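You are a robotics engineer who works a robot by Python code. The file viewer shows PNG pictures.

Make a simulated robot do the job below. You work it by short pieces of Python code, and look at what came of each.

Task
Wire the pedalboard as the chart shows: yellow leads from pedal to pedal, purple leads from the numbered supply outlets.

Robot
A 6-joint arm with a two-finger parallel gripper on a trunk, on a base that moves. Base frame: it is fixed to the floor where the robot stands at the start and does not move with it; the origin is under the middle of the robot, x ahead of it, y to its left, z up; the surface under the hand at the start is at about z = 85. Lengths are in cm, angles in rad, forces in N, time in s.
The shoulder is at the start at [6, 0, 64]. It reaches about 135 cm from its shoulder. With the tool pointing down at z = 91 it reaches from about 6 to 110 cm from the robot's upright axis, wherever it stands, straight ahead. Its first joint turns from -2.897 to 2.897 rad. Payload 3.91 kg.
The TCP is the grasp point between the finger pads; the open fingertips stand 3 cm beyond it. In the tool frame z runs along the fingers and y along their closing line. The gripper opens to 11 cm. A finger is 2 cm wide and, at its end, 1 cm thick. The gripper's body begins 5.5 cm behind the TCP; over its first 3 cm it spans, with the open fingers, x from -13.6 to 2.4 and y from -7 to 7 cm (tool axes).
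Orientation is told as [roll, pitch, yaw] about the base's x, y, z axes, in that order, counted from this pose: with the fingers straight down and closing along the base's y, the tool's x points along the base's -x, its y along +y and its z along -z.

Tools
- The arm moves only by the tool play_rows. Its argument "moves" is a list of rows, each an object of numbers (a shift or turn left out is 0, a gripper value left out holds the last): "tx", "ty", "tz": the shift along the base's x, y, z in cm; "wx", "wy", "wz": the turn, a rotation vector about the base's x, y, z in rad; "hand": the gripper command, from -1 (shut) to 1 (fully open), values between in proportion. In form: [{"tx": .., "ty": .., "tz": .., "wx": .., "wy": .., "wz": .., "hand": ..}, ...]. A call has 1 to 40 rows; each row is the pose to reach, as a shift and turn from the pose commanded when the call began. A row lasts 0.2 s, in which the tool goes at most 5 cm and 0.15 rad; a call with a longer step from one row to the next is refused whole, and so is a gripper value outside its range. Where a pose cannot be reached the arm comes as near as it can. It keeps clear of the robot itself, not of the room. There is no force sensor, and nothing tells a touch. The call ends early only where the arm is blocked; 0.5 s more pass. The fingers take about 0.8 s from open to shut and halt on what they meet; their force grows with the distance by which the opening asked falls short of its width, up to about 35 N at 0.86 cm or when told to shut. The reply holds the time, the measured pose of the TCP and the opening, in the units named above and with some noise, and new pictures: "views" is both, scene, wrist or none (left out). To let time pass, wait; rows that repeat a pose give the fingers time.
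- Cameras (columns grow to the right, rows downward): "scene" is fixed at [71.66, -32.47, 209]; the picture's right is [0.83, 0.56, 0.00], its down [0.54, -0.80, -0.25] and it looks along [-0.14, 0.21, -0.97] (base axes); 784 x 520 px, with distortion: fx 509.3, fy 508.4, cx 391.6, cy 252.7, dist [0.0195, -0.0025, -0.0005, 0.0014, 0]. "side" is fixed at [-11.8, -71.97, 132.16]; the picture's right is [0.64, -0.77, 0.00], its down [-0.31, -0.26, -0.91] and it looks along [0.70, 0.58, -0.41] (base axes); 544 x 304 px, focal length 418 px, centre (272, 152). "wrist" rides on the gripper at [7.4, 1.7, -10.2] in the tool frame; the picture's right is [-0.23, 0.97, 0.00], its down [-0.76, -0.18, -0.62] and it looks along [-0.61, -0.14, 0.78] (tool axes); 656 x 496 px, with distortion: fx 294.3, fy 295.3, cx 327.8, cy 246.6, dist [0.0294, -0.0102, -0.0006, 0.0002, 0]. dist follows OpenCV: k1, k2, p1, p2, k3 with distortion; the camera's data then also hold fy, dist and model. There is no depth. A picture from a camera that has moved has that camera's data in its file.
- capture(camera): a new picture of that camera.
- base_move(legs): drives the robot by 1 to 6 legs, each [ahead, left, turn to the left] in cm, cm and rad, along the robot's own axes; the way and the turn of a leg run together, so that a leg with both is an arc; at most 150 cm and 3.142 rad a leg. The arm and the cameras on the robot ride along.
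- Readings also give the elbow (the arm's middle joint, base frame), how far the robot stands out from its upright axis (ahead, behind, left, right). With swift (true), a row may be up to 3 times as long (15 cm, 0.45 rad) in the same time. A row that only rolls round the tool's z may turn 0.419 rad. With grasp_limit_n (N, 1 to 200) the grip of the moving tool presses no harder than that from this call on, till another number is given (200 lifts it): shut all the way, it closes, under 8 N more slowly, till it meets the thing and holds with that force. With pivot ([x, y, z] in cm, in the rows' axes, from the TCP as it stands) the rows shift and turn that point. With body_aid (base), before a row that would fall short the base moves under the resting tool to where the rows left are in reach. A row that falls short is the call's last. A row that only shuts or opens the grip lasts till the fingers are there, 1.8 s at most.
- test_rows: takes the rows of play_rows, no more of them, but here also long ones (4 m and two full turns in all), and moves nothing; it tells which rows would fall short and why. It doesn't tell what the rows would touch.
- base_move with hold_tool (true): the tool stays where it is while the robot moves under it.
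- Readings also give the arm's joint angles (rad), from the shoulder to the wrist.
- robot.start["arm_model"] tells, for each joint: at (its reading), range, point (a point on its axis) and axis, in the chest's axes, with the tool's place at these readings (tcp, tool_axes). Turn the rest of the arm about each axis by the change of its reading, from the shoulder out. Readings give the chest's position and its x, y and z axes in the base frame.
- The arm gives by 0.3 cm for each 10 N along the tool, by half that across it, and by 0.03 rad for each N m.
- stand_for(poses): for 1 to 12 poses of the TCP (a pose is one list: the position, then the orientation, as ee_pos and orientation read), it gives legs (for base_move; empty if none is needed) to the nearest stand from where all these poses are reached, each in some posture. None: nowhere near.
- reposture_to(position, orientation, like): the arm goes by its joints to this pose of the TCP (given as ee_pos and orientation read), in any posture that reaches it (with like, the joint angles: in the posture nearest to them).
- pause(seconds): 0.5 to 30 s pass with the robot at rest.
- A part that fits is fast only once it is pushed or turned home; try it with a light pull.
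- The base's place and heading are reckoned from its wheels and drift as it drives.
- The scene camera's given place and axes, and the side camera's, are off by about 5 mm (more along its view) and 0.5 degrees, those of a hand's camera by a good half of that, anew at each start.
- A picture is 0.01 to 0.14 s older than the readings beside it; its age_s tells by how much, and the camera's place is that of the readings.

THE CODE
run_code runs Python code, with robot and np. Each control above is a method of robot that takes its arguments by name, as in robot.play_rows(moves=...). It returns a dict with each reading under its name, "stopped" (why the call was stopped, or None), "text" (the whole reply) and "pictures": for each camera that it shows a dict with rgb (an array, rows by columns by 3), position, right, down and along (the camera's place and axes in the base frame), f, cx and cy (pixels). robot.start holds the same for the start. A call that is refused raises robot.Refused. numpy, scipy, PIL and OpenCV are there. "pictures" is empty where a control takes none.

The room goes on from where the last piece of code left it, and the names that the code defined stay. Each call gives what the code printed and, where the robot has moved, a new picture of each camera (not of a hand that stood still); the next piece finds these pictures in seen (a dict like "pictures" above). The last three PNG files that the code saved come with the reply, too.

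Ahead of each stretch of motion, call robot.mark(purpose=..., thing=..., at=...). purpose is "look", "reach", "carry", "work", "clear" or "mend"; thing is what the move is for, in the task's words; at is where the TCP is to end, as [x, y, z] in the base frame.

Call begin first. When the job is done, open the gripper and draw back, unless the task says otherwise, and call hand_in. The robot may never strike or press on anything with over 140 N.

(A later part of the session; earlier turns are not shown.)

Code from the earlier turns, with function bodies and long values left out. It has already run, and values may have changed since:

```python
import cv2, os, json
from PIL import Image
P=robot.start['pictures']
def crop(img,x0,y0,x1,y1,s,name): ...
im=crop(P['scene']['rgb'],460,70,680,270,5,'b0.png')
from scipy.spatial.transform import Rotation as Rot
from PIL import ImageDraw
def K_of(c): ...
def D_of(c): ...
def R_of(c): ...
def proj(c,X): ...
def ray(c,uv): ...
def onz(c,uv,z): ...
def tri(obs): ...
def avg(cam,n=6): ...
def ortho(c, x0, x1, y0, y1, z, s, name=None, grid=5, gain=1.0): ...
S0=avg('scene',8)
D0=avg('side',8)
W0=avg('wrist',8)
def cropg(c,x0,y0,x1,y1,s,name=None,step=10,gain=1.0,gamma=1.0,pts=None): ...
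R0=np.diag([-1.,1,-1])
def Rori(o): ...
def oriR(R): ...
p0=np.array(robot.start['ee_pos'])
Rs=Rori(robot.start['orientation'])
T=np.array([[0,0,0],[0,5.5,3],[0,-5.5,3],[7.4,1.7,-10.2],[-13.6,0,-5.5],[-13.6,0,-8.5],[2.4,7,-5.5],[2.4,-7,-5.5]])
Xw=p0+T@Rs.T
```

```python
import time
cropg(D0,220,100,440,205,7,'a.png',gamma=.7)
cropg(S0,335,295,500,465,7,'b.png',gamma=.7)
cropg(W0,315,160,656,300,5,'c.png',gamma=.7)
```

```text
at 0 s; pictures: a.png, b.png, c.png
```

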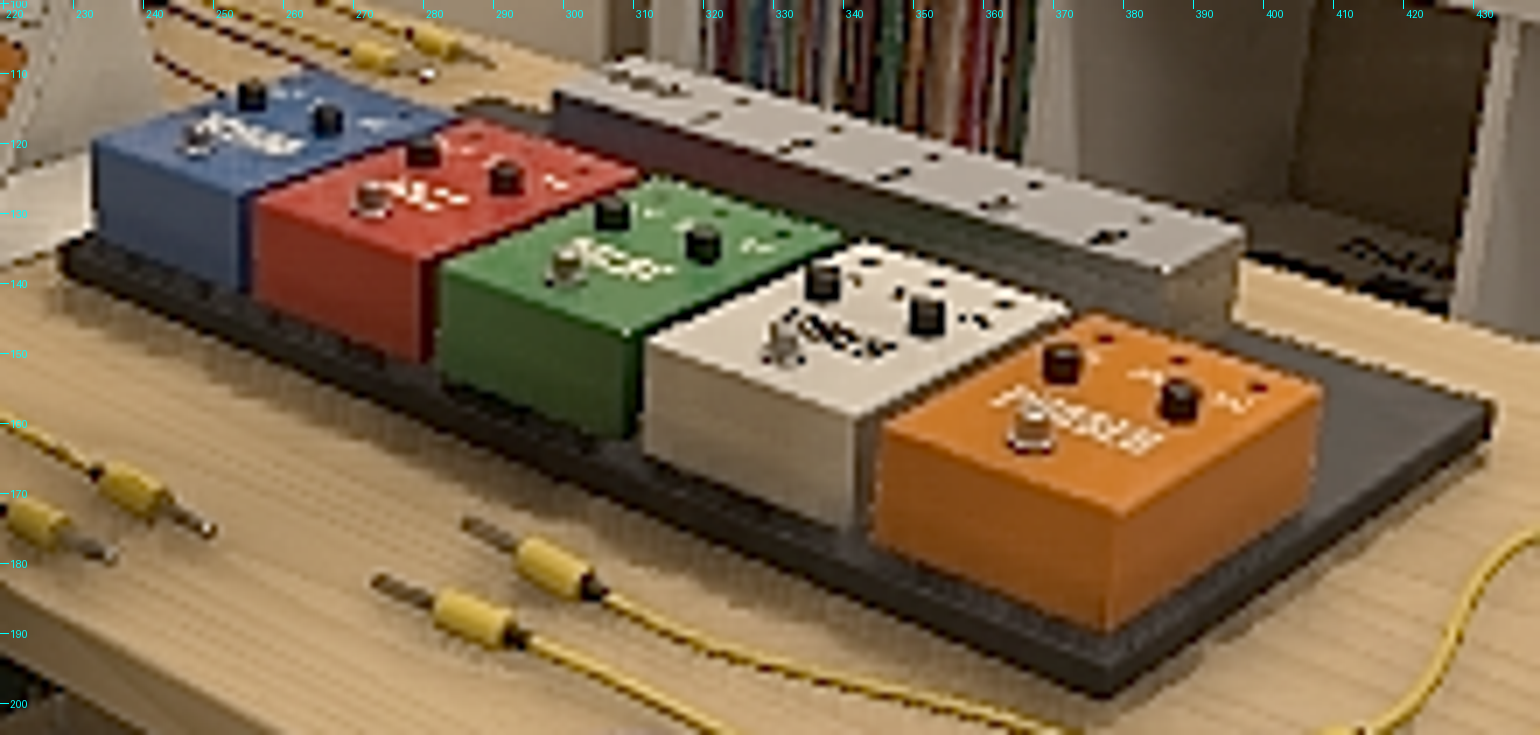

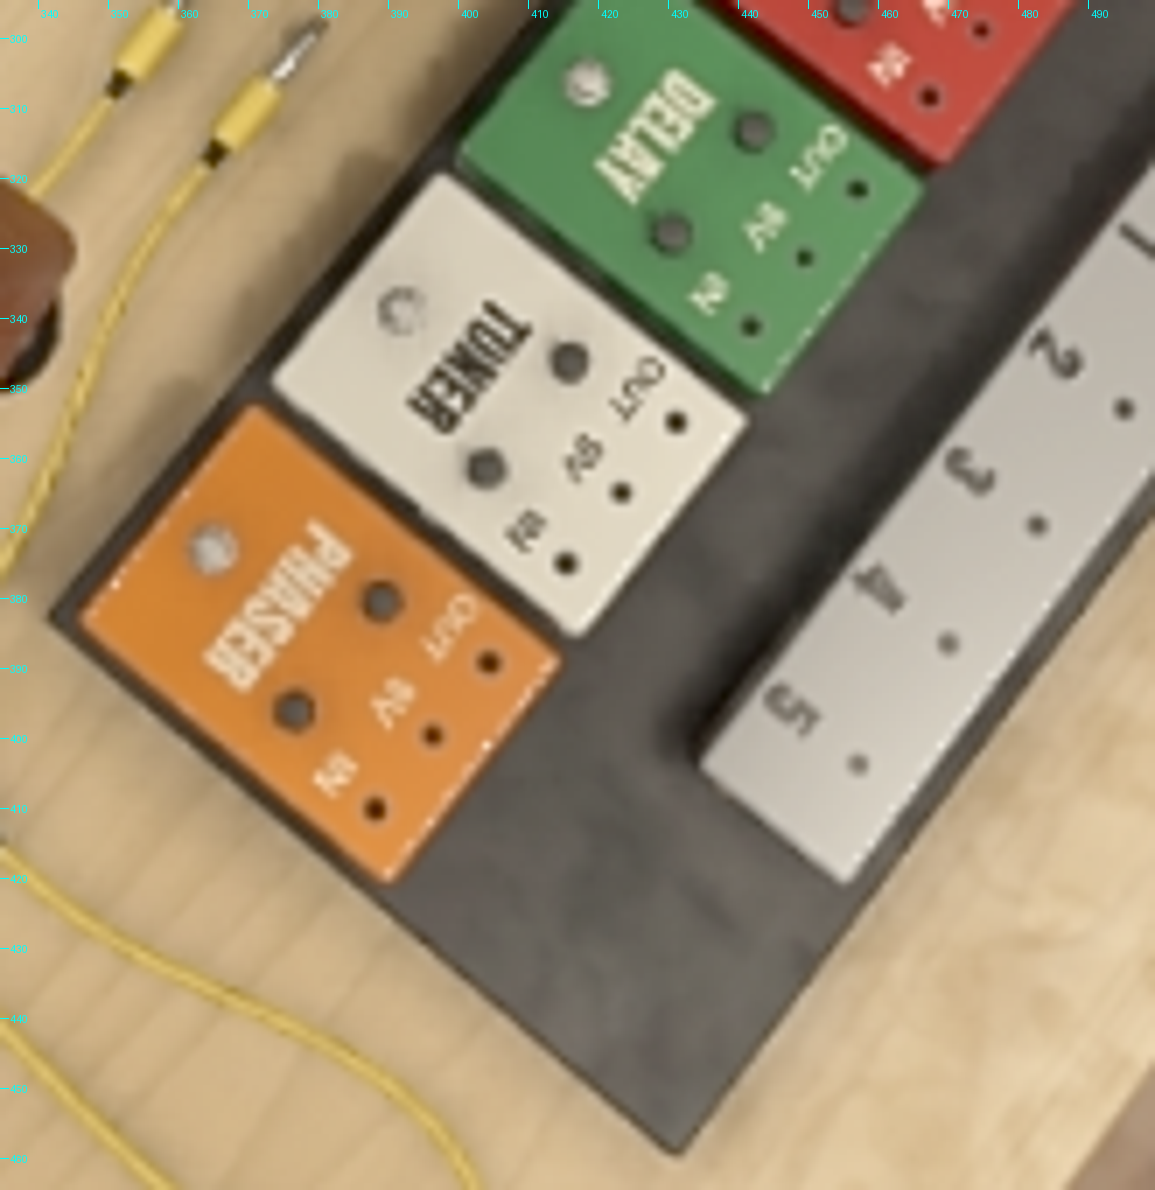

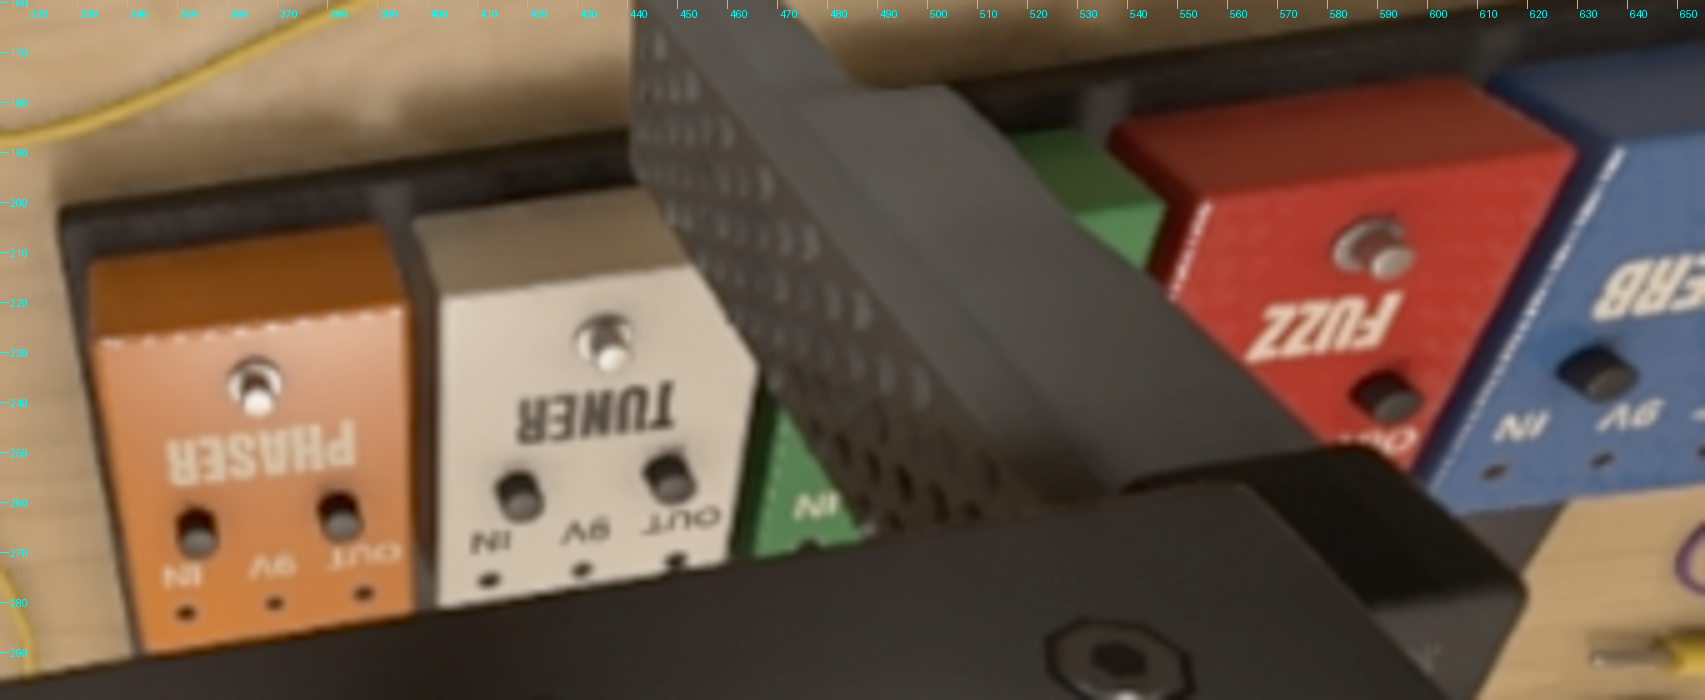

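```python
from scipy.optimize import least_squares
def dark(c,uv,r=3.0,it=4):
    g=c['rgb'].astype(float).sum(2); u,v=uv
    for _ in range(it):
        R=int(np.ceil(r*1.6))+1; x0,y0=int(round(u)),int(round(v))
        yy,xx=np.mgrid[y0-R:y0+R+1,x0-R:x0+R+1]
        yy=np.clip(yy,0,g.shape[0]-1);xx=np.clip(xx,0,g.shape[1]-1)
        p=g[yy,xx]; d=np.hypot(xx-u,yy-v)
        bg=np.median(p[(d>r)&(d<r*1.5)]); w=np.clip(bg-p-0.15*(bg-p[d<r].min()),0,None)*(d<=r)
        if w.sum()==0: break
        u,v=(w*xx).sum()/w.sum(),(w*yy).sum()/w.sum()
    return np.array([u,v])
names=[p+'_'+s for p in('REV','FUZ','DEL','TUN','PHA') for s in('OUT','9V','IN')]+['S%d'%i for i in range(1,6)]
cs=np.array([(707,195),(679,232),(650,268),(610,319),(581,357),(551,395),(510,448),(480,487),(449,526),(406,581),(375,621),(344,662),(300,718),(267,760),(234,802),(711,508),(662,573),(612,640),(562,708),(510,777)])/4-.5+[330,210]
oS={n:dark(S0,p,2.8) for n,p in zip(names,cs)}
def zc(p,x0,y0,s): return np.array(p,float)/s-.5+[x0,y0]
oD={n:dark(D0,zc(p,220,100,7),2.4) for n,p in {'PHA_IN':(1258,386),'PHA_9V':(1178,360),'PHA_OUT':(1104,338),'TUN_IN':(1005,304),'TUN_9V':(936,283),'TUN_OUT':(869,262),'DEL_IN':(785,234),'DEL_9V':(721,213),'DEL_OUT':(661,197),'FUZ_IN':(583,171),'FUZ_OUT':(473,138),'S1':(742,101),'S2':(836,129),'S3':(932,157),'S4':(1035,185),'S5':(1145,219)}.items()}
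oW={n:dark(W0,zc(p,315,160,5),3) for n,p in {'PHA_IN':(186,613),'PHA_9V':(275,603),'PHA_OUT':(364,593),'TUN_IN':(489,580),'TUN_9V':(582,570),'REV_IN':(1495,471),'REV_9V':(1602,461)}.items()}
for n in names:
    ob=[(c,o[n]) for c,o in((S0,oS),(D0,oD),(W0,oW)) if n in o]
    if len(ob)>1:
        X,e=tri(ob); print(n,X,e)
cropg(D0,200,150,480,290,6,'a.png',gamma=.8)
cropg(S0,235,215,425,450,5,'b.png',gamma=.8)
cropg(W0,170,20,656,240,3,'c.png',gamma=.8,step=20)
```

```text
REV_9V [77.657  3.982 91.89 ] [array([0.1, 1.6]), array([ 3.3, -1.1])]
REV_IN [77.381  1.073 91.943] [array([0. , 1.7]), array([ 3.5, -1.2])]
FUZ_OUT [77.216 -3.32  92.546] [array([0. , 3.4]), array([-2.7, -0.6])]
FUZ_IN [76.701 -8.991 92.483] [array([-0.1,  3.5]), array([-2.9, -0.6])]
DEL_OUT [ 76.383 -12.89   92.385] [array([-0.2,  3.6]), array([-3. , -0.5])]
DEL_9V [ 76.128 -15.772  92.536] [array([-0.2,  3.7]), array([-3.1, -0.5])]
DEL_IN [ 75.901 -18.69   92.617] [array([-0.3,  4. ]), array([-3.5, -0.5])]
TUN_OUT [ 75.532 -22.565  92.448] [array([-0.4,  4. ]), array([-3.5, -0.5])]
TUN_9V [ 75.237 -25.47   92.347] [array([-0.8,  4.2]), array([-3.4, -0.2]), array([0.9, 0.3])]
TUN_IN [ 74.964 -28.316  92.397] [array([-0.9,  4.3]), array([-3.5, -0.1]), array([1. , 0.5])]
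PHA_OUT [ 74.644 -32.255  92.316] [array([-1. ,  4.5]), array([-3.9, -0.3]), array([0.7, 0.2])]
PHA_9V [ 74.38  -35.086  92.381] [array([-1.1,  4.5]), array([-4. , -0.2]), array([0.6, 0.2])]
PHA_IN [ 74.138 -37.947  92.333] [array([-1.1,  4.6]), array([-4.2, -0.4]), array([ 0.4, -0.1])]
S1 [87.478 -9.599 93.281] [array([-0.2,  3.8]), array([-2.9, -0.5])]
S2 [ 87.152 -14.112  92.517] [array([-0.2,  3.7]), array([-2.9, -0.4])]
S3 [ 86.753 -18.812  92.485] [array([-0.3,  3.9]), array([-3.1, -0.4])]
S4 [ 86.312 -23.518  92.525] [array([-0.5,  4. ]), array([-3.3, -0.3])]
S5 [ 85.941 -28.269  92.341] [array([-0.6,  4.4]), array([-3.6, -0.3])]
at 0 s; pictures: a.png, b.png, c.png
```

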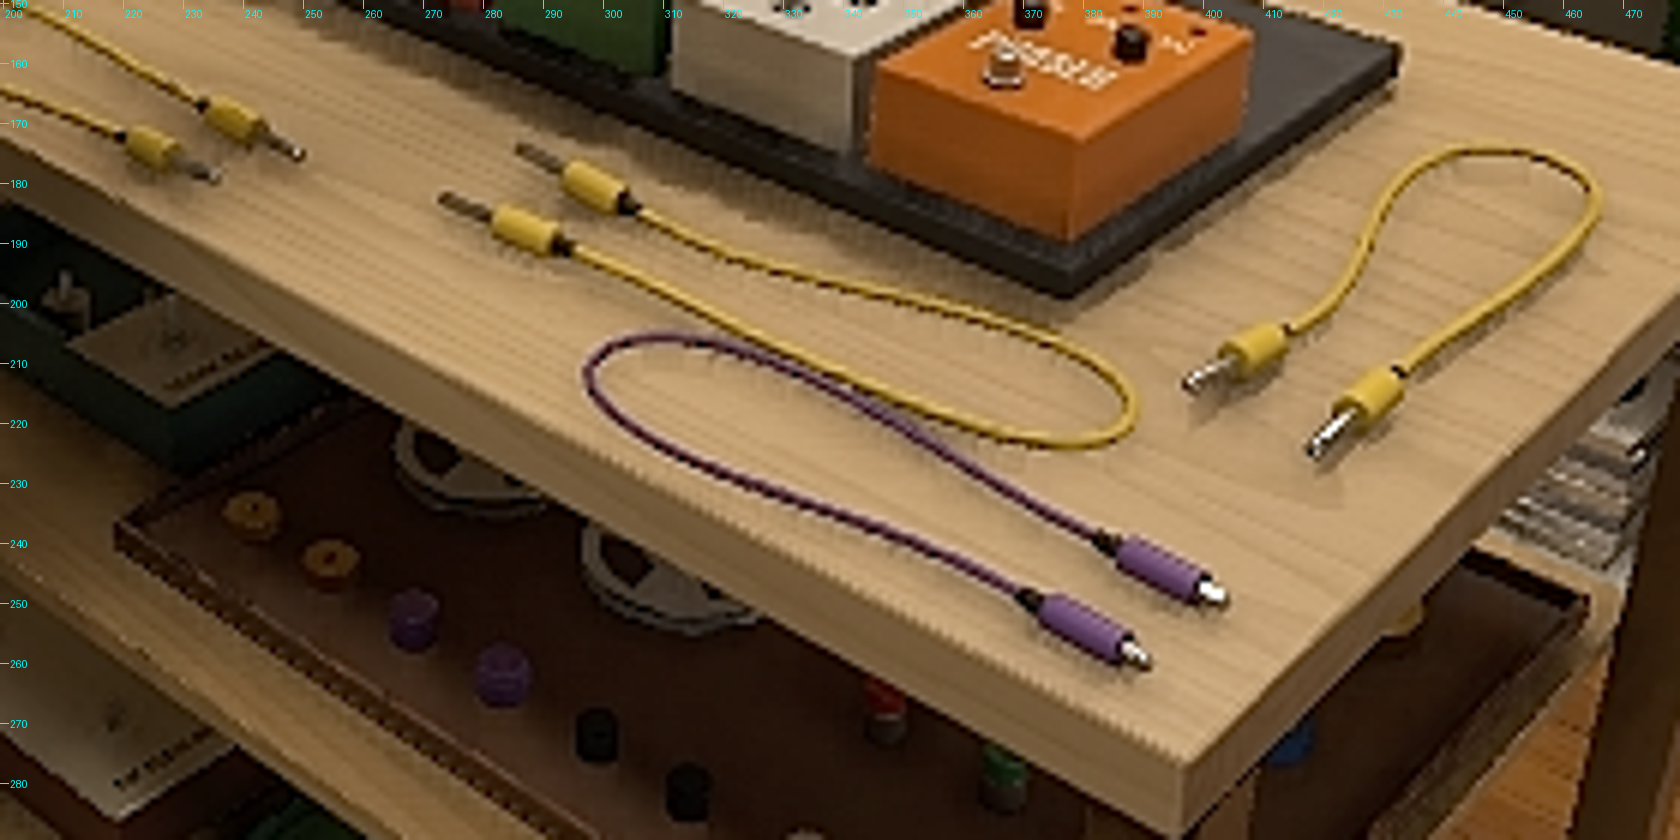

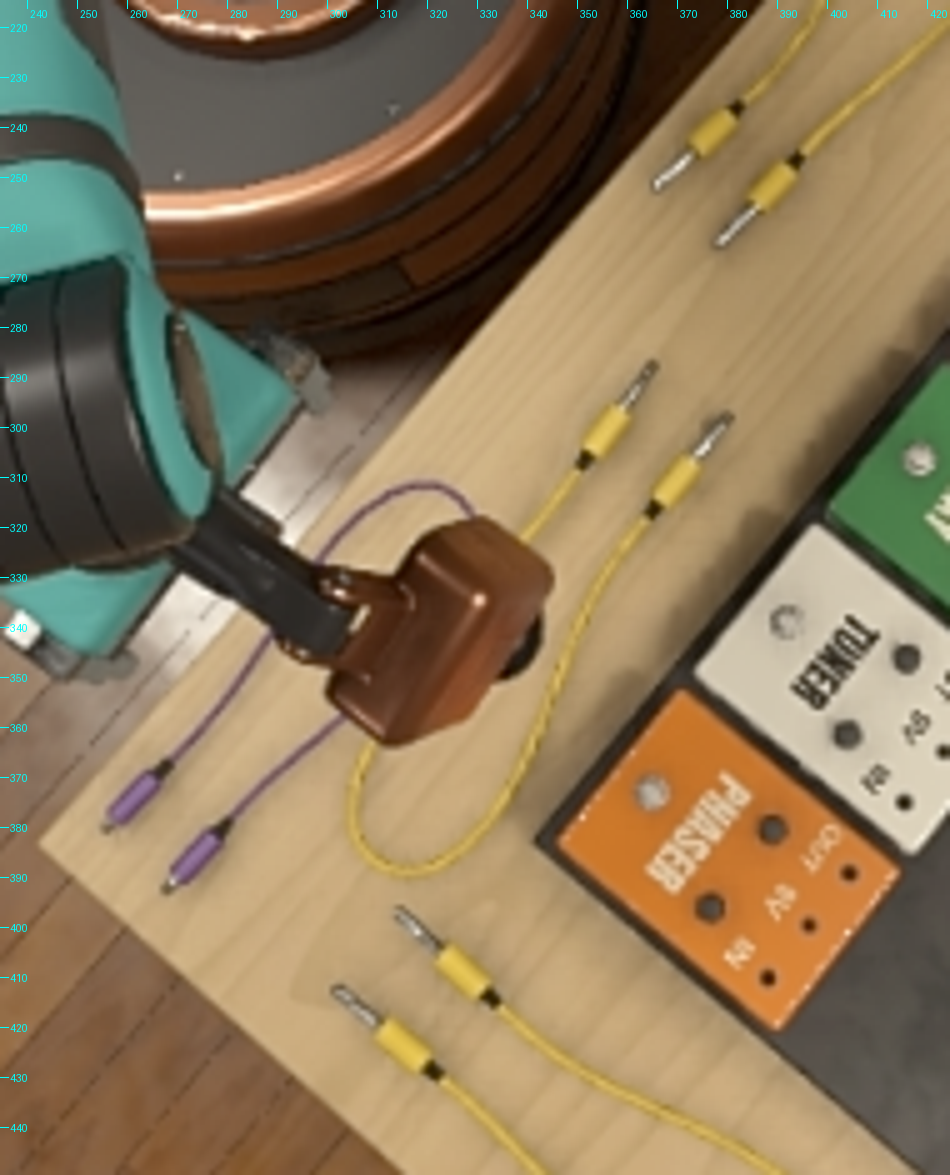

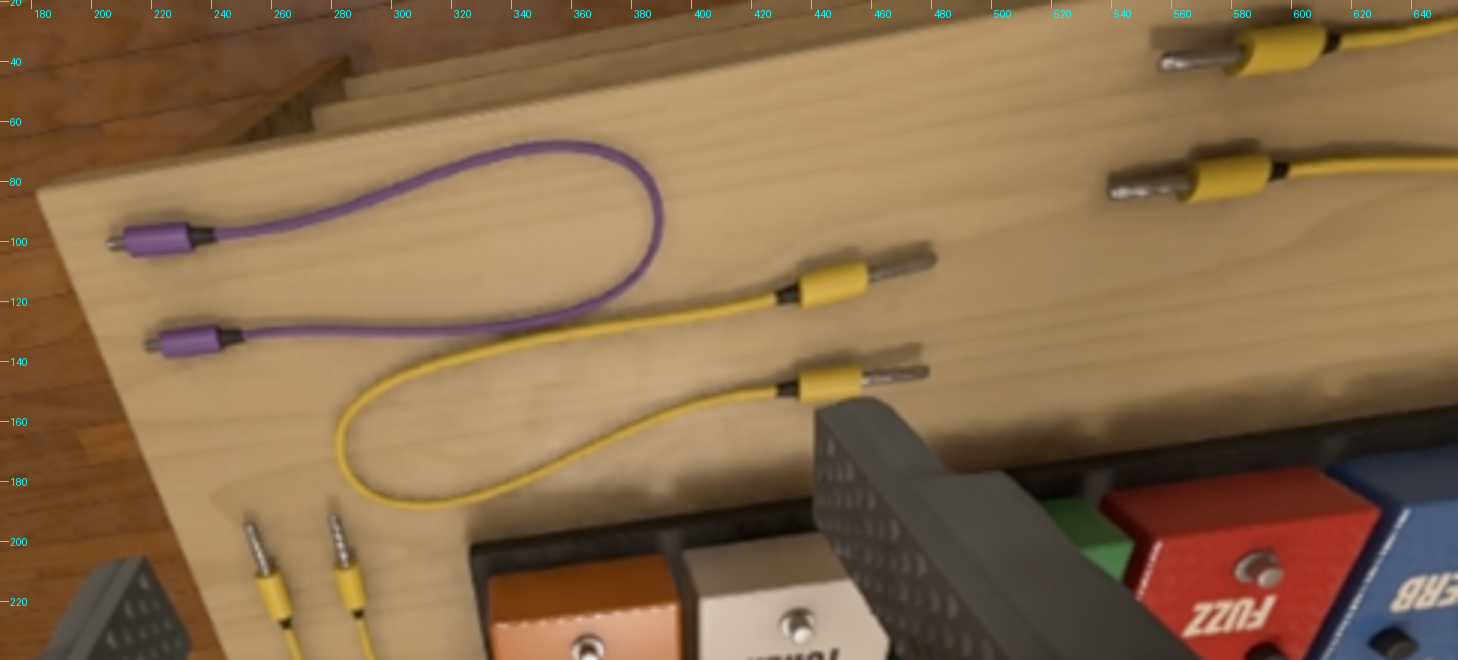

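```python
zD=lambda p: zc(p,200,150,6); zS=lambda p: zc(p,235,215,5); zW=lambda p: zc(p,170,20,3)
feat={ # side, scene, wrist
'P1a_b':((1081,629),(133,800),(158,241)),'P1b_b':((1158,570),(197,857),(190,341)),
'Y1a_b':((525,230),(605,432),(833,285)),'Y1b_b':((595,186),(675,483),(830,383)),
'Y2a_b':((153,148),(714,131),(1282,49)),'Y2b_b':((234,119),(773,186),(1225,178)),
'Y3a_b':((1370,396),(403,1047),(273,597)),'Y3b_b':((1255,347),(463,973),(349,586)),
'P1a_t':((1149,665),(103,831),(107,244)),'P1b_t':((1227,599),(164,892),(145,346)),
'Y1a_t':((439,197),(656,363),(936,258)),'Y1b_t':((515,147),(730,414),(929,372)),
'Y2a_t':((219,179),(653,189),(1161,64)),'Y2b_t':((302,156),(715,246),(1108,187)),
'Y3a_t':((1311,453),(333,988),(248,518)),'Y3b_t':((1185,387),(395,908),(333,513)),
'P1a_r':((1018,597),(170,762),(215,235)),'P1b_r':((1095,538),(230,819),(243,335)),
'Y1a_r':((572,249),(580,468),(777,297)),'Y1b_r':((637,209),(650,517),(778,390)),
'corner':((1183,765),(37,843),(37,193)),
}
OBS={}
for n,(d,s,w) in feat.items(): OBS[n]={'side':zD(d),'scene':zS(s),'wrist':zW(w)}
for n in names:
    OBS[n]={k:o[n] for k,o in(('scene',oS),('side',oD),('wrist',oW)) if n in o}
OBS['S1'].pop('side')
def adj(c,p):
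    c2=dict(c); dR=Rot.from_rotvec(p[3:6]).as_matrix(); R=R_of(c)@dR.T
    c2['position']=c['position']+p[:3]; c2['right'],c2['down'],c2['along']=R; return c2
base={'scene':S0,'side':D0,'wrist':W0}
keys=list(OBS)
X0=np.array([tri([(base[k],v) for k,v in OBS[n].items()])[0] if len(OBS[n])>1 else onz(S0,OBS[n]['scene'],92) for n in keys])
def res(x):
    cams={k:adj(base[k],x[6*i:6*i+6]) for i,k in enumerate(base)}
    zt,zp,zs=x[18:21]; X=x[21:].reshape(-1,3); r=[]
    for n,Xn in zip(keys,X):
        sg=0.25 if n in names else 0.5
        for k,v in OBS[n].items(): r+=list((proj(cams[k],Xn)-v)/sg)
        if n in names: r.append((Xn[2]-(zs if n[0]=='S' else zp))/0.02)
        elif n=='corner': r.append((Xn[2]-zt)/0.1)
        elif n.endswith('_b'): r.append((Xn[2]-zt-(0.75 if n[0]=='Y' else .65))/0.05)
    for i,(a,b) in enumerate(((.5,.009),(.5,.009),(.3,.005))):
        r+=list(x[6*i:6*i+3]/a)+list(x[6*i+3:6*i+6]/b)
    return np.array(r)
sol=least_squares(res,np.r_[np.zeros(18),86,92,92,X0.ravel()])
x=sol.x; print(x[:18].reshape(3,6),x[18:21],np.sqrt(np.mean(sol.fun**2)))
C=np.linalg.inv(sol.jac.T@sol.jac); print('sd z',np.sqrt(np.diag(C))[18:24])
PT=dict(zip(keys,x[21:].reshape(-1,3)))
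for n in keys: print(n,PT[n])
CAL={'scene':x[:6],'side':x[6:12]}
S0c=adj(S0,x[:6]);D0c=adj(D0,x[6:12]);W0c=adj(W0,x[12:18])
print(proj(D0c,Xw[:4]),proj(W0c,Xw[:3]))
```

```text
[[ 0.097 -0.631  0.21  -0.003 -0.002  0.009]
 [ 0.24   0.273 -0.043 -0.003  0.006  0.007]
 [-0.121  0.129 -0.06  -0.001  0.004 -0.002]] [85.547 91.798 91.712] 0.45737450629999976
sd z [0.397 0.393 0.414 0.294 0.267 0.398]
P1a_b [ 45.272 -48.51   86.199]
P1b_b [ 49.251 -48.945  86.192]
Y1a_b [ 53.33  -21.758  86.294]
Y1b_b [ 57.551 -21.819  86.307]
Y2a_b [48.962 -6.279 86.307]
Y2b_b [52.961 -7.065 86.288]
Y3a_b [ 62.353 -50.246  86.305]
Y3b_b [ 62.665 -46.108  86.313]
P1a_t [ 44.95  -50.608  86.172]
P1b_t [ 49.043 -51.035  86.199]
Y1a_t [ 53.331 -17.609  86.167]
Y1b_t [ 57.909 -17.684  86.6  ]
Y2a_t [ 48.322 -10.631  86.724]
Y2b_t [ 52.293 -11.284  86.148]
Y3a_t [ 57.983 -49.953  86.069]
Y3b_t [ 58.335 -45.493  86.64 ]
P1a_r [ 45.622 -46.24   86.009]
P1b_r [ 49.556 -46.679  86.089]
Y1a_r [ 53.311 -23.978  86.218]
Y1b_r [ 57.432 -23.972  86.108]
corner [ 42.687 -52.79   85.427]
REV_OUT [77.677  6.215 91.798]
REV_9V [77.46   3.407 91.795]
REV_IN [77.227  0.535 91.798]
FUZ_OUT [76.926 -3.38  91.797]
FUZ_9V [76.678 -6.221 91.798]
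FUZ_IN [76.453 -9.081 91.795]
DEL_OUT [ 76.152 -13.008  91.79 ]
DEL_9V [ 75.963 -15.862  91.801]
DEL_IN [ 75.783 -18.761  91.807]
TUN_OUT [ 75.424 -22.68   91.798]
TUN_9V [ 75.213 -25.531  91.799]
TUN_IN [ 74.978 -28.385  91.802]
PHA_OUT [ 74.662 -32.339  91.794]
PHA_9V [ 74.45 -35.18  91.8 ]
PHA_IN [ 74.221 -38.057  91.796]
S1 [87.448 -9.348 91.712]
S2 [ 87.082 -14.064  91.713]
S3 [ 86.725 -18.783  91.713]
S4 [ 86.35  -23.497  91.717]
S5 [ 85.98  -28.278  91.707]
[[334.875  73.083]
 [307.05   85.144]
 [363.011  96.835]
 [302.009  11.11 ]] [[325.161 237.731]
 [435.048 179.88 ]
 [227.128 223.277]]
at 0 s; pictures: none, as the robot has not moved
```

```python
W0=avg('wrist',20); W0c=adj(W0,x[12:18])
a=cropg(W0,530,15,630,100,8,gamma=.8); b=cropg(W0,195,85,265,145,10,gamma=.8); c=cropg(W0,420,95,490,160,10,gamma=.8)
def side_by_side(ims,name):
    I=Image.new('RGB',(sum(i.width for i in ims),max(i.height for i in ims))); u=0
    for i in ims: I.paste(i,(u,0)); u+=i.width
    I.save(name)
side_by_side([a,b,c],'a.png')
AM=robot.start['arm_model']
JI=[0,1,3,4,5,6]
q0=np.array(AM['at'])[JI]; QL=np.array(AM['range'])[JI]; JP=np.array(AM['point'])[JI]; JA=np.array(AM['axis'])[JI]; JA/=np.linalg.norm(JA,axis=1,keepdims=True)
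CH=[np.array(robot.start['chest position']),np.array(robot.start['chest axes']).T]
def fk(q,ch=None,full=False):
    ch=ch or CH
    R=ch[1].copy(); t=ch[0].copy(); pts=[];axs=[]
    for i in range(6):
        pts.append(R@JP[i]+t); axs.append(R@JA[i])
        Ri=Rot.from_rotvec(JA[i]*(q[i]-q0[i])).as_matrix()
        t=t+R@(JP[i]-Ri@JP[i]); R=R@Ri
    p=R@np.array(AM['tcp'])+t; Rt=R@np.array(AM['tool_axes']).T
    return (p,Rt,np.array(pts),np.array(axs)) if full else (p,Rt)
def ik(p,R,q,ch=None,n=60):
    q=np.array(q,float)
    for _ in range(n):
        pp,RR,pts,axs=fk(q,ch,True)
        e=np.r_[p-pp,30*Rot.from_matrix(R@RR.T).as_rotvec()]
        if np.linalg.norm(e)<1e-2: break
        J=np.r_[np.cross(axs,pp-pts).T,30*axs.T]
        dq=J.T@np.linalg.solve(J@J.T+0.5*np.eye(6),e); m=np.abs(dq).max()
        q+=dq*min(1,0.3/m)
    return q,np.linalg.norm(e)
print(fk(q0,full=True))
def Rgrasp(az,al):
    d=np.array([np.cos(az),np.sin(az),0]); up=np.array([0,0,1.])
    z=np.cos(al)*d-np.sin(al)*up; xx=-np.sin(al)*d-np.cos(al)*up
    return np.c_[xx,np.cross(z,xx),z]
def Rins(lean,al):
    h=np.array([np.cos(lean),np.sin(lean),0]); up=np.array([0,0,1.])
    z=-np.cos(al)*up-np.sin(al)*h; xx=np.sin(al)*up-np.cos(al)*h
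    return np.c_[xx,np.cross(z,xx),z]
rad=np.radians
for n in names:
    if n in('REV_OUT','TUN_IN'): continue
    out=[]
    for lean in (163,175,187):
        R=Rins(rad(lean),rad(40)); p=PT[n]+[0,0,2]-R@[.6,0,2.6]
        q,e=ik(p,R,[0.2,.2,1.3,0,.7,2.9]); q[5]=(q[5]+np.pi)%(2*np.pi)-np.pi
        out.append(np.round(q[3:],2))
    print(n,*out)
```

```text
(array([ 47.099, -35.617, 115.677]), array([[-1.   , -0.   ,  0.001],
       [ 0.   ,  1.   , -0.   ],
       [-0.001, -0.   , -1.   ]]), array([[  5.896,   0.006,  48.98 ],
       [  5.89 ,  -0.   ,  63.98 ],
       [  6.677,  -0.675, 123.428],
       [ 19.254, -11.543, 130.617],
       [ 47.077, -35.62 , 136.177],
       [ 47.08 , -35.622, 129.177]]), array([[-0.   ,  0.   , -1.   ],
       [ 0.654,  0.756, -0.   ],
       [ 0.654,  0.756, -0.   ],
       [ 0.748, -0.647,  0.149],
       [ 0.654,  0.756,  0.001],
       [ 0.001, -0.   , -1.   ]]))
REV_9V [-0.45  0.66 -2.43] [-0.2   0.58 -2.84] [0.11 0.57 2.97]
REV_IN [-0.41  0.64 -2.5 ] [-0.14  0.57 -2.93] [0.17 0.58 2.88]
FUZ_OUT [-0.35  0.62 -2.6 ] [-0.06  0.56 -3.05] [0.25 0.59 2.77]
FUZ_9V [-0.3   0.6  -2.68] [0.   0.56 3.14] [0.3  0.6  2.68]
FUZ_IN [-0.25  0.59 -2.77] [0.06 0.56 3.05] [0.35 0.62 2.6 ]
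DEL_OUT [-0.17  0.57 -2.89] [0.14 0.57 2.93] [0.42 0.64 2.5 ]
DEL_9V [-0.11  0.57 -2.97] [0.2  0.58 2.84] [0.45 0.66 2.43]
DEL_IN [-0.05  0.57 -3.06] [0.26 0.59 2.76] [0.49 0.69 2.37]
TUN_OUT [0.03 0.57 3.1 ] [0.32 0.61 2.65] [0.53 0.72 2.29]
TUN_9V [0.08 0.57 3.02] [0.37 0.63 2.58] [0.56 0.74 2.23]
PHA_OUT [0.21 0.59 2.83] [0.45 0.67 2.43] [0.61 0.8  2.13]
PHA_9V [0.25 0.6  2.76] [0.48 0.69 2.38] [0.62 0.82 2.09]
PHA_IN [0.29 0.61 2.7 ] [0.51 0.71 2.33] [0.64 0.85 2.05]
S1 [-0.25  0.62 -2.76] [0.04 0.59 3.08] [0.32 0.63 2.66]
S2 [-0.17  0.6  -2.88] [0.12 0.59 2.96] [0.38 0.66 2.56]
S3 [-0.1   0.59 -3.  ] [0.19 0.61 2.85] [0.43 0.69 2.46]
S4 [-0.02  0.59 -3.11] [0.26 0.63 2.74] [0.48 0.72 2.38]
S5 [0.06 0.6  3.05] [0.33 0.65 2.64] [0.52 0.76 2.31]
at 0 s; pictures: none, as the robot has not moved
```

View /workdir/runs/start0/a.png

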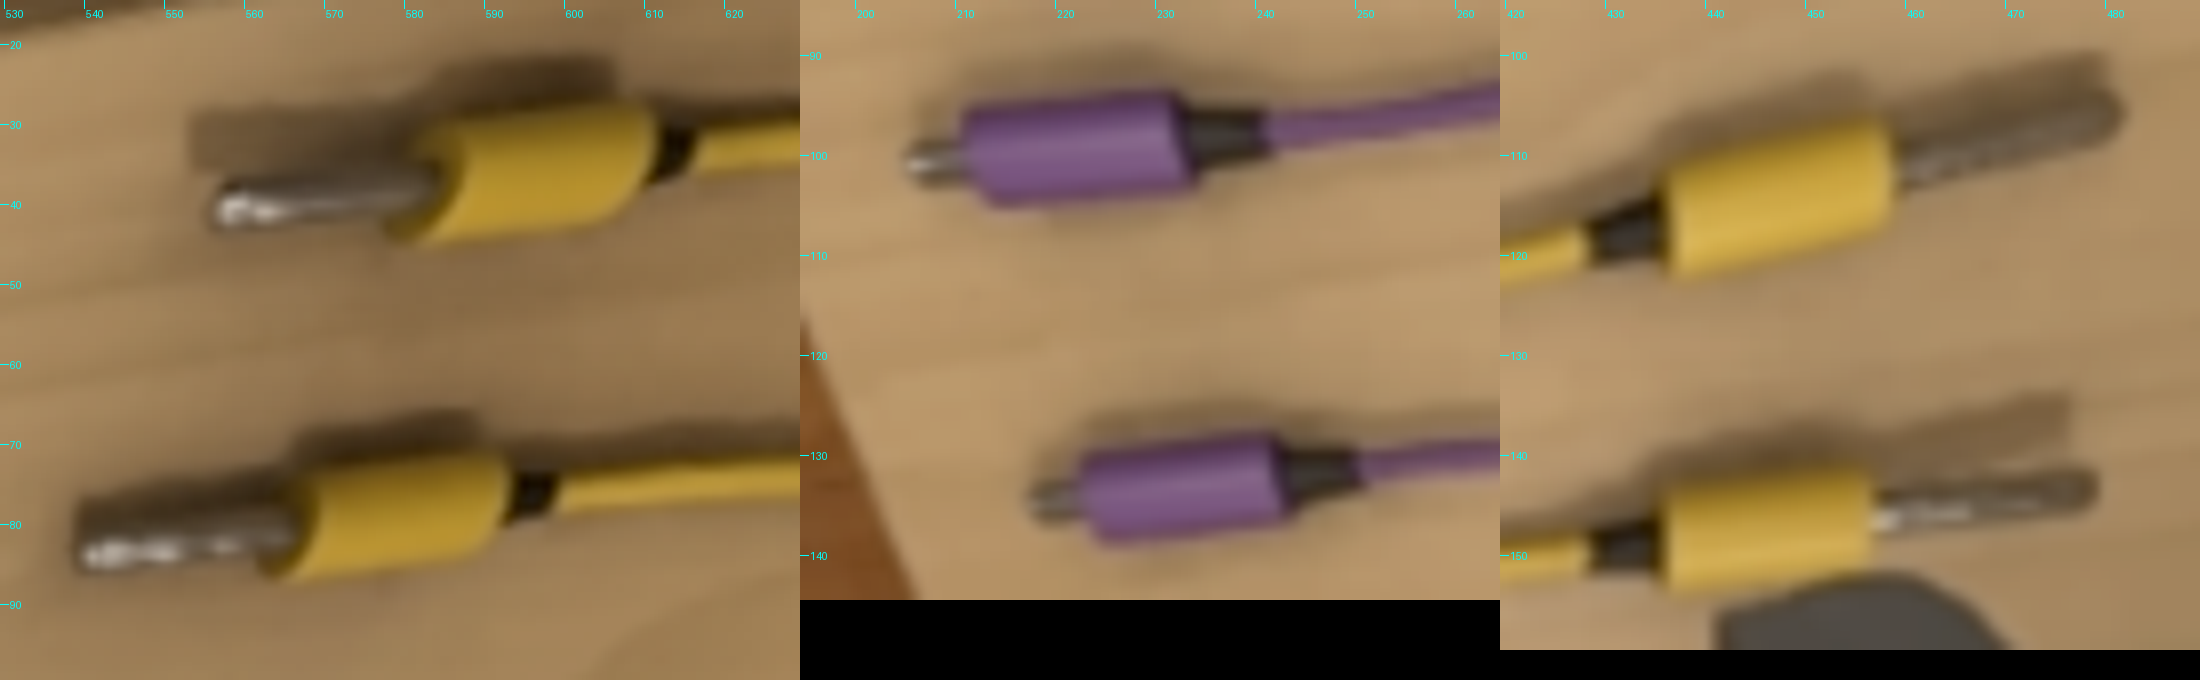

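```python
rs=[robot.capture(camera='wrist') for i in range(8)]
print(rs[0].keys()); print(rs[0]['text'])
for r in rs:
    c=r['pictures']['wrist']; print(r.get('clock'),r.get('ee_pos'),r.get('orientation'),r.get('joint angles'),c['position'].tolist(),c['along'].tolist(),c['right'].tolist())
import inspect
print([m for m in dir(robot) if not m.startswith('_')])
print(robot.test_rows(moves=[{'tx':1}]))
```

```text
dict_keys(['stopped', 'text', 'taken', 'pictures'])
taken
None None None None [40.13, -34.12, 125.92] [0.6063, -0.1398, -0.7828] [0.2273, 0.9738, 0.0022]
None None None None [40.13, -34.12, 125.92] [0.6063, -0.1398, -0.7828] [0.2273, 0.9738, 0.0022]
None None None None [40.13, -34.12, 125.92] [0.6063, -0.1398, -0.7828] [0.2273, 0.9738, 0.0022]
None None None None [40.13, -34.12, 125.92] [0.6063, -0.1398, -0.7828] [0.2273, 0.9738, 0.0022]
None None None None [40.13, -34.12, 125.92] [0.6063, -0.1398, -0.7828] [0.2273, 0.9738, 0.0022]
None None None None [40.13, -34.12, 125.92] [0.6063, -0.1398, -0.7828] [0.2273, 0.9738, 0.0022]
None None None None [40.13, -34.12, 125.92] [0.6063, -0.1398, -0.7828] [0.2273, 0.9738, 0.0022]
None None None None [40.13, -34.12, 125.92] [0.6063, -0.1398, -0.7828] [0.2273, 0.9738, 0.0022]
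['Refused', 'start']
{'stopped': None, 'text': 'every row is in reach', 'every row is in reach': '', 'pictures': {}}
at 0 s; pictures: scene, wrist, side
```

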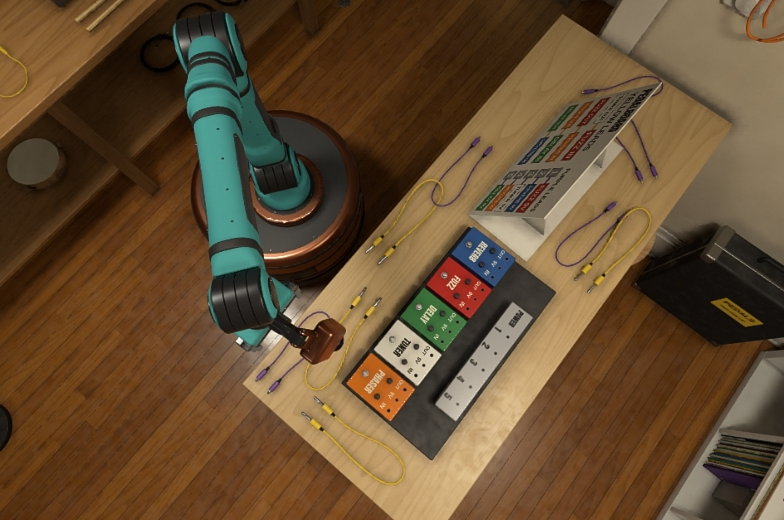

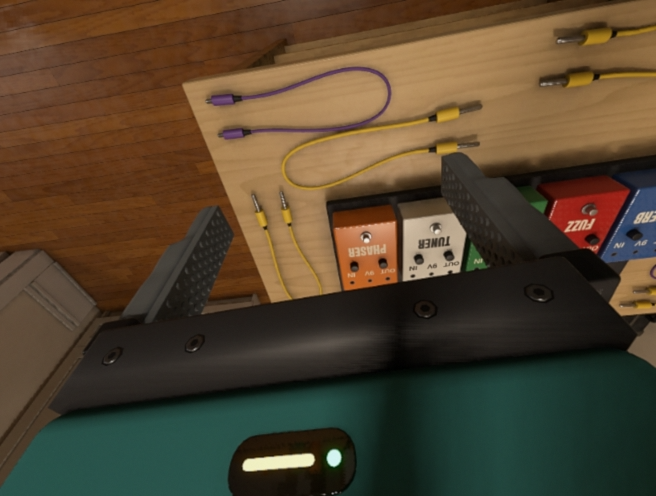

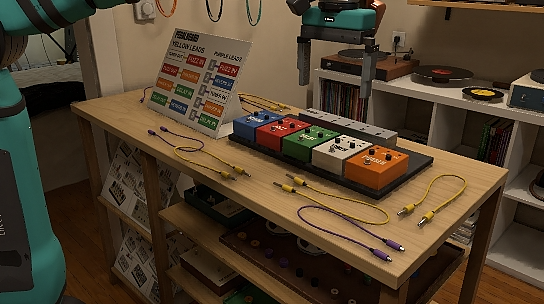

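```python
from scipy.interpolate import PchipInterpolator
def Rpp(psi,phi): return (Rot.from_euler('z',psi,degrees=True)*Rot.from_euler('y',phi,degrees=True)).as_matrix()@R0
C1=np.array([1.,0,3.])
ST={'p':np.array([47.5,-35.87,115.55]),'R':Rpp(0,0),'psi':0.,'phi':0.,'w':11.,'q':np.array(robot.start['joint angles'])[JI]}
LOG=[]
def cur(ref=C1): return np.r_[ST['p']+ST['R']@ref,ST['psi'],ST['phi'],ST['w']]
def plan(wps,ref=C1,vmax=4.0,wmax=0.135,ease=True,minrows=2,amax=1.6):
    # wps: [x,y,z,psi,phi,w] of the point ref (tool frame)
    W=np.array([cur(ref)]+[list(w) for w in wps],float)
    seg=np.maximum(np.linalg.norm(np.diff(W[:,:3],axis=0),axis=1)/vmax,np.radians(np.hypot(np.diff(W[:,3]),np.diff(W[:,4])))/wmax)
    t=np.r_[0,np.cumsum(np.maximum(seg,1e-3))]
    f=PchipInterpolator(t,W) if len(W)>2 else (lambda s: W[0]+(W[1]-W[0])*(np.asarray(s)/t[-1])[:,None])
    ss=np.linspace(0,t[-1],400); V=f(ss); Rs_=np.array([Rpp(v[3],v[4]) for v in V]); Ps=V[:,:3]-Rs_@ref
    c=np.maximum(np.linalg.norm(np.diff(Ps,axis=0),axis=1)/vmax,np.radians(np.hypot(np.diff(V[:,3]),np.diff(V[:,4])))/wmax)
    c=np.r_[0,np.cumsum(c+1e-9)]; L=c[-1]
    n=max(minrows,int(np.ceil(L)))
    while True:
        k=np.arange(n); wt=np.minimum(1,np.minimum(k+1,n-k)*(amax/4.0)) if ease else np.ones(n)
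        if wt.sum()>=L: break
        n+=1
    u=np.cumsum(wt)/wt.sum()*L; V=f(np.interp(u,c,ss)); V[-1]=W[-1]
    return [(v[:3]-Rpp(v[3],v[4])@ref,Rpp(v[3],v[4]),v) for v in V]
def rows_of(path):
    rows=[]
    for p,R,v in path:
        d=p-ST['p']; w=Rot.from_matrix(R@ST['R'].T).as_rotvec()
        rows.append(dict(tx=float(d[0]),ty=float(d[1]),tz=float(d[2]),wx=float(w[0]),wy=float(w[1]),wz=float(w[2]),hand=float(np.clip(2*v[5]/11-1,-1,1))))
    return rows
def check(path,verbose=True):
    q=ST['q'].copy(); Q=[];bad=0
    for p,R,v in path:
        q,e=ik(p,R,q); Q.append(q.copy()); bad=max(bad,e)
    Q=np.array(Q); m=np.minimum(Q-QL[:,0],QL[:,1]-Q).min(0)
    if verbose: print('rows',len(path),'ikerr %.2f'%bad,'margin',m,'qend',Q[-1])
    return Q,m,bad
def hand_pose(c):
    # tool pose from the wrist camera's reported pose
    Rc=R_of(c).T; R=Rc@RCT.T; return c['position']-R@PCT,R
RCT=Rs.T@R_of(W0).T; PCT=Rs.T@(W0['position']-p0)
print(RCT,PCT)
def play(path,**kw):
    out=None
    for i in range(0,len(path),40):
        ch=path[i:i+40]; r=robot.play_rows(moves=rows_of(ch),**kw); out=r
        p,R,v=ch[-1]; ST.update(p=p,R=R,psi=v[3],phi=v[4],w=v[5]); ST['q']=np.array(r['joint angles'])[JI]; ST['r']=r
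        LOG.append((p,R,r))
        if r['stopped']: print('STOPPED',r['stopped'],r['text']); break
    dR=Rot.from_matrix(Rori(out['orientation'])@ST['R'].T).as_rotvec()
    print('t',out['clock'],'ee-cmd',np.array(out['ee_pos'])-ST['p'],'dR',dR,'grip',out['grip_width'],'q',ST['q'])
    return out
def go(wps,purpose=None,thing=None,ref=C1,force=False,kw={},**k):
    path=plan(wps,ref,**k); Q,m,bad=check(path)
    if (m.min()<0.0 or bad>0.3) and not force: print('NOT MOVED'); return None
    if purpose: robot.mark(purpose=purpose,thing=thing,at=[float(a) for a in path[-1][0]])
    return play(path,**kw)
ZT=85.55
az=-98.7; d=np.array([np.cos(rad(az)),np.sin(rad(az)),0])
tg=PT['P1a_b']-0.4*d; tg[2]=ZT+6
path=plan([[*tg,az,-50,3.2]]); check(path); print(robot.test_rows(moves=rows_of(path))['text'])
```

```text
[[-0.228 -0.76  -0.609]
 [ 0.974 -0.179 -0.141]
 [-0.002 -0.625  0.781]] [  7.359   1.768 -10.396]
rows 16 ikerr 0.00 margin [2.055 1.275 0.531 1.892 0.318 1.422] qend [ 0.634 -0.083  2.034 -0.97   0.966  1.58 ]
every row is in reach
at 0 s; pictures: scene, wrist, side
```

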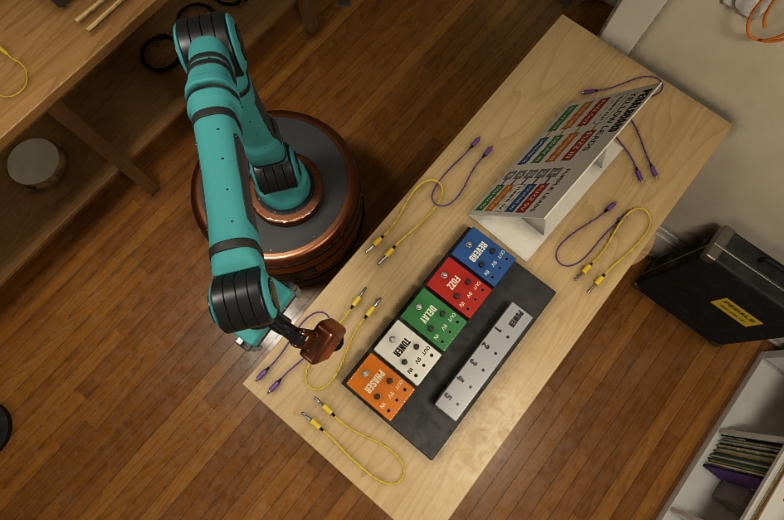

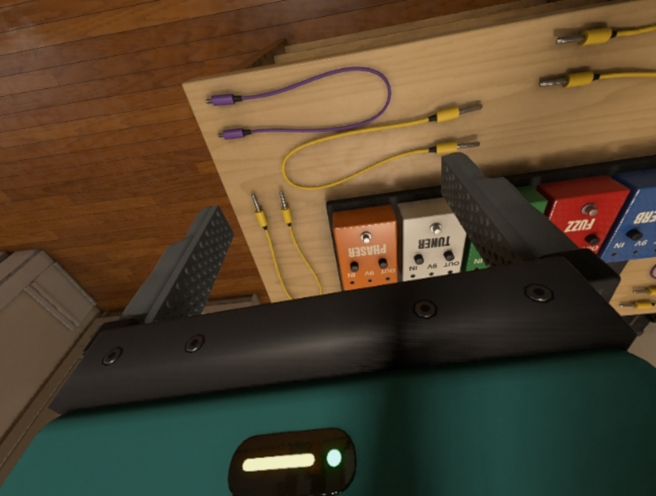

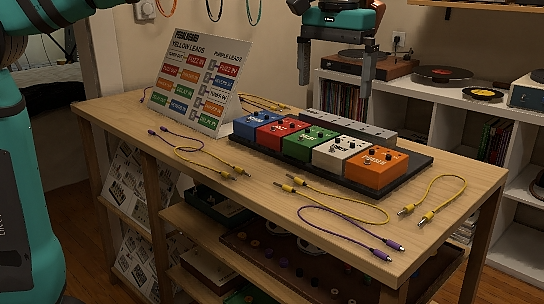

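```python
ST['p']=np.array([47.52,-35.83,115.68])
PCT=np.array([7.4,1.7,-10.2]); RCT=R0.T@R_of(W0).T
VIEWS=[]
def look(n=6,fixed=True):
    w=avg('wrist',n); w.pop('all'); v={'wrist':w,'cmd':(ST['p'].copy(),ST['R'].copy()),'r':ST.get('r')}
    if fixed:
        for k in('scene','side'):
            c=avg(k,3); c.pop('all'); v[k+'0']=c; v[k]=adj(c,CAL[k])
    p,R=hand_pose(w); v['hand']=(p,R)
    print('view',len(VIEWS),'camTCP-cmd',p-ST['p'],'dR',Rot.from_matrix(R@ST['R'].T).as_rotvec())
    VIEWS.append(v); return v
VIEWS.append({'wrist':W0,'scene0':S0,'side0':D0,'scene':S0c,'side':D0c,'hand':hand_pose(W0),'cmd':(ST['p'].copy(),ST['R'].copy())})
r=go([[*tg,az,-50,3.2]],'reach','purple lead, first plug')
v=look()
cropg(v['wrist'],200,60,480,330,5,'a.png',gamma=.7,step=20,pts=proj(v['wrist'],[PT['P1a_b'],PT['P1b_b'],PT['P1a_r'],PT['corner']]))
cropg(v['side'],200,40,460,290,5,'b.png',gamma=.7,step=20)
```

```text
rows 16 ikerr 0.00 margin [2.055 1.275 0.531 1.892 0.316 1.422] qend [ 0.634 -0.083  2.034 -0.97   0.966  1.58 ]
t 4.8 ee-cmd [-0.053  0.158 -0.074] dR [0.    0.003 0.002] grip 3.21 q [ 0.634 -0.093  2.042 -0.972  0.969  1.578]
view 1 camTCP-cmd [-0.102  0.15   0.109] dR [-0.003  0.007 -0.001]
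at 5 s; pictures: scene, wrist, side, a.png, b.png
```

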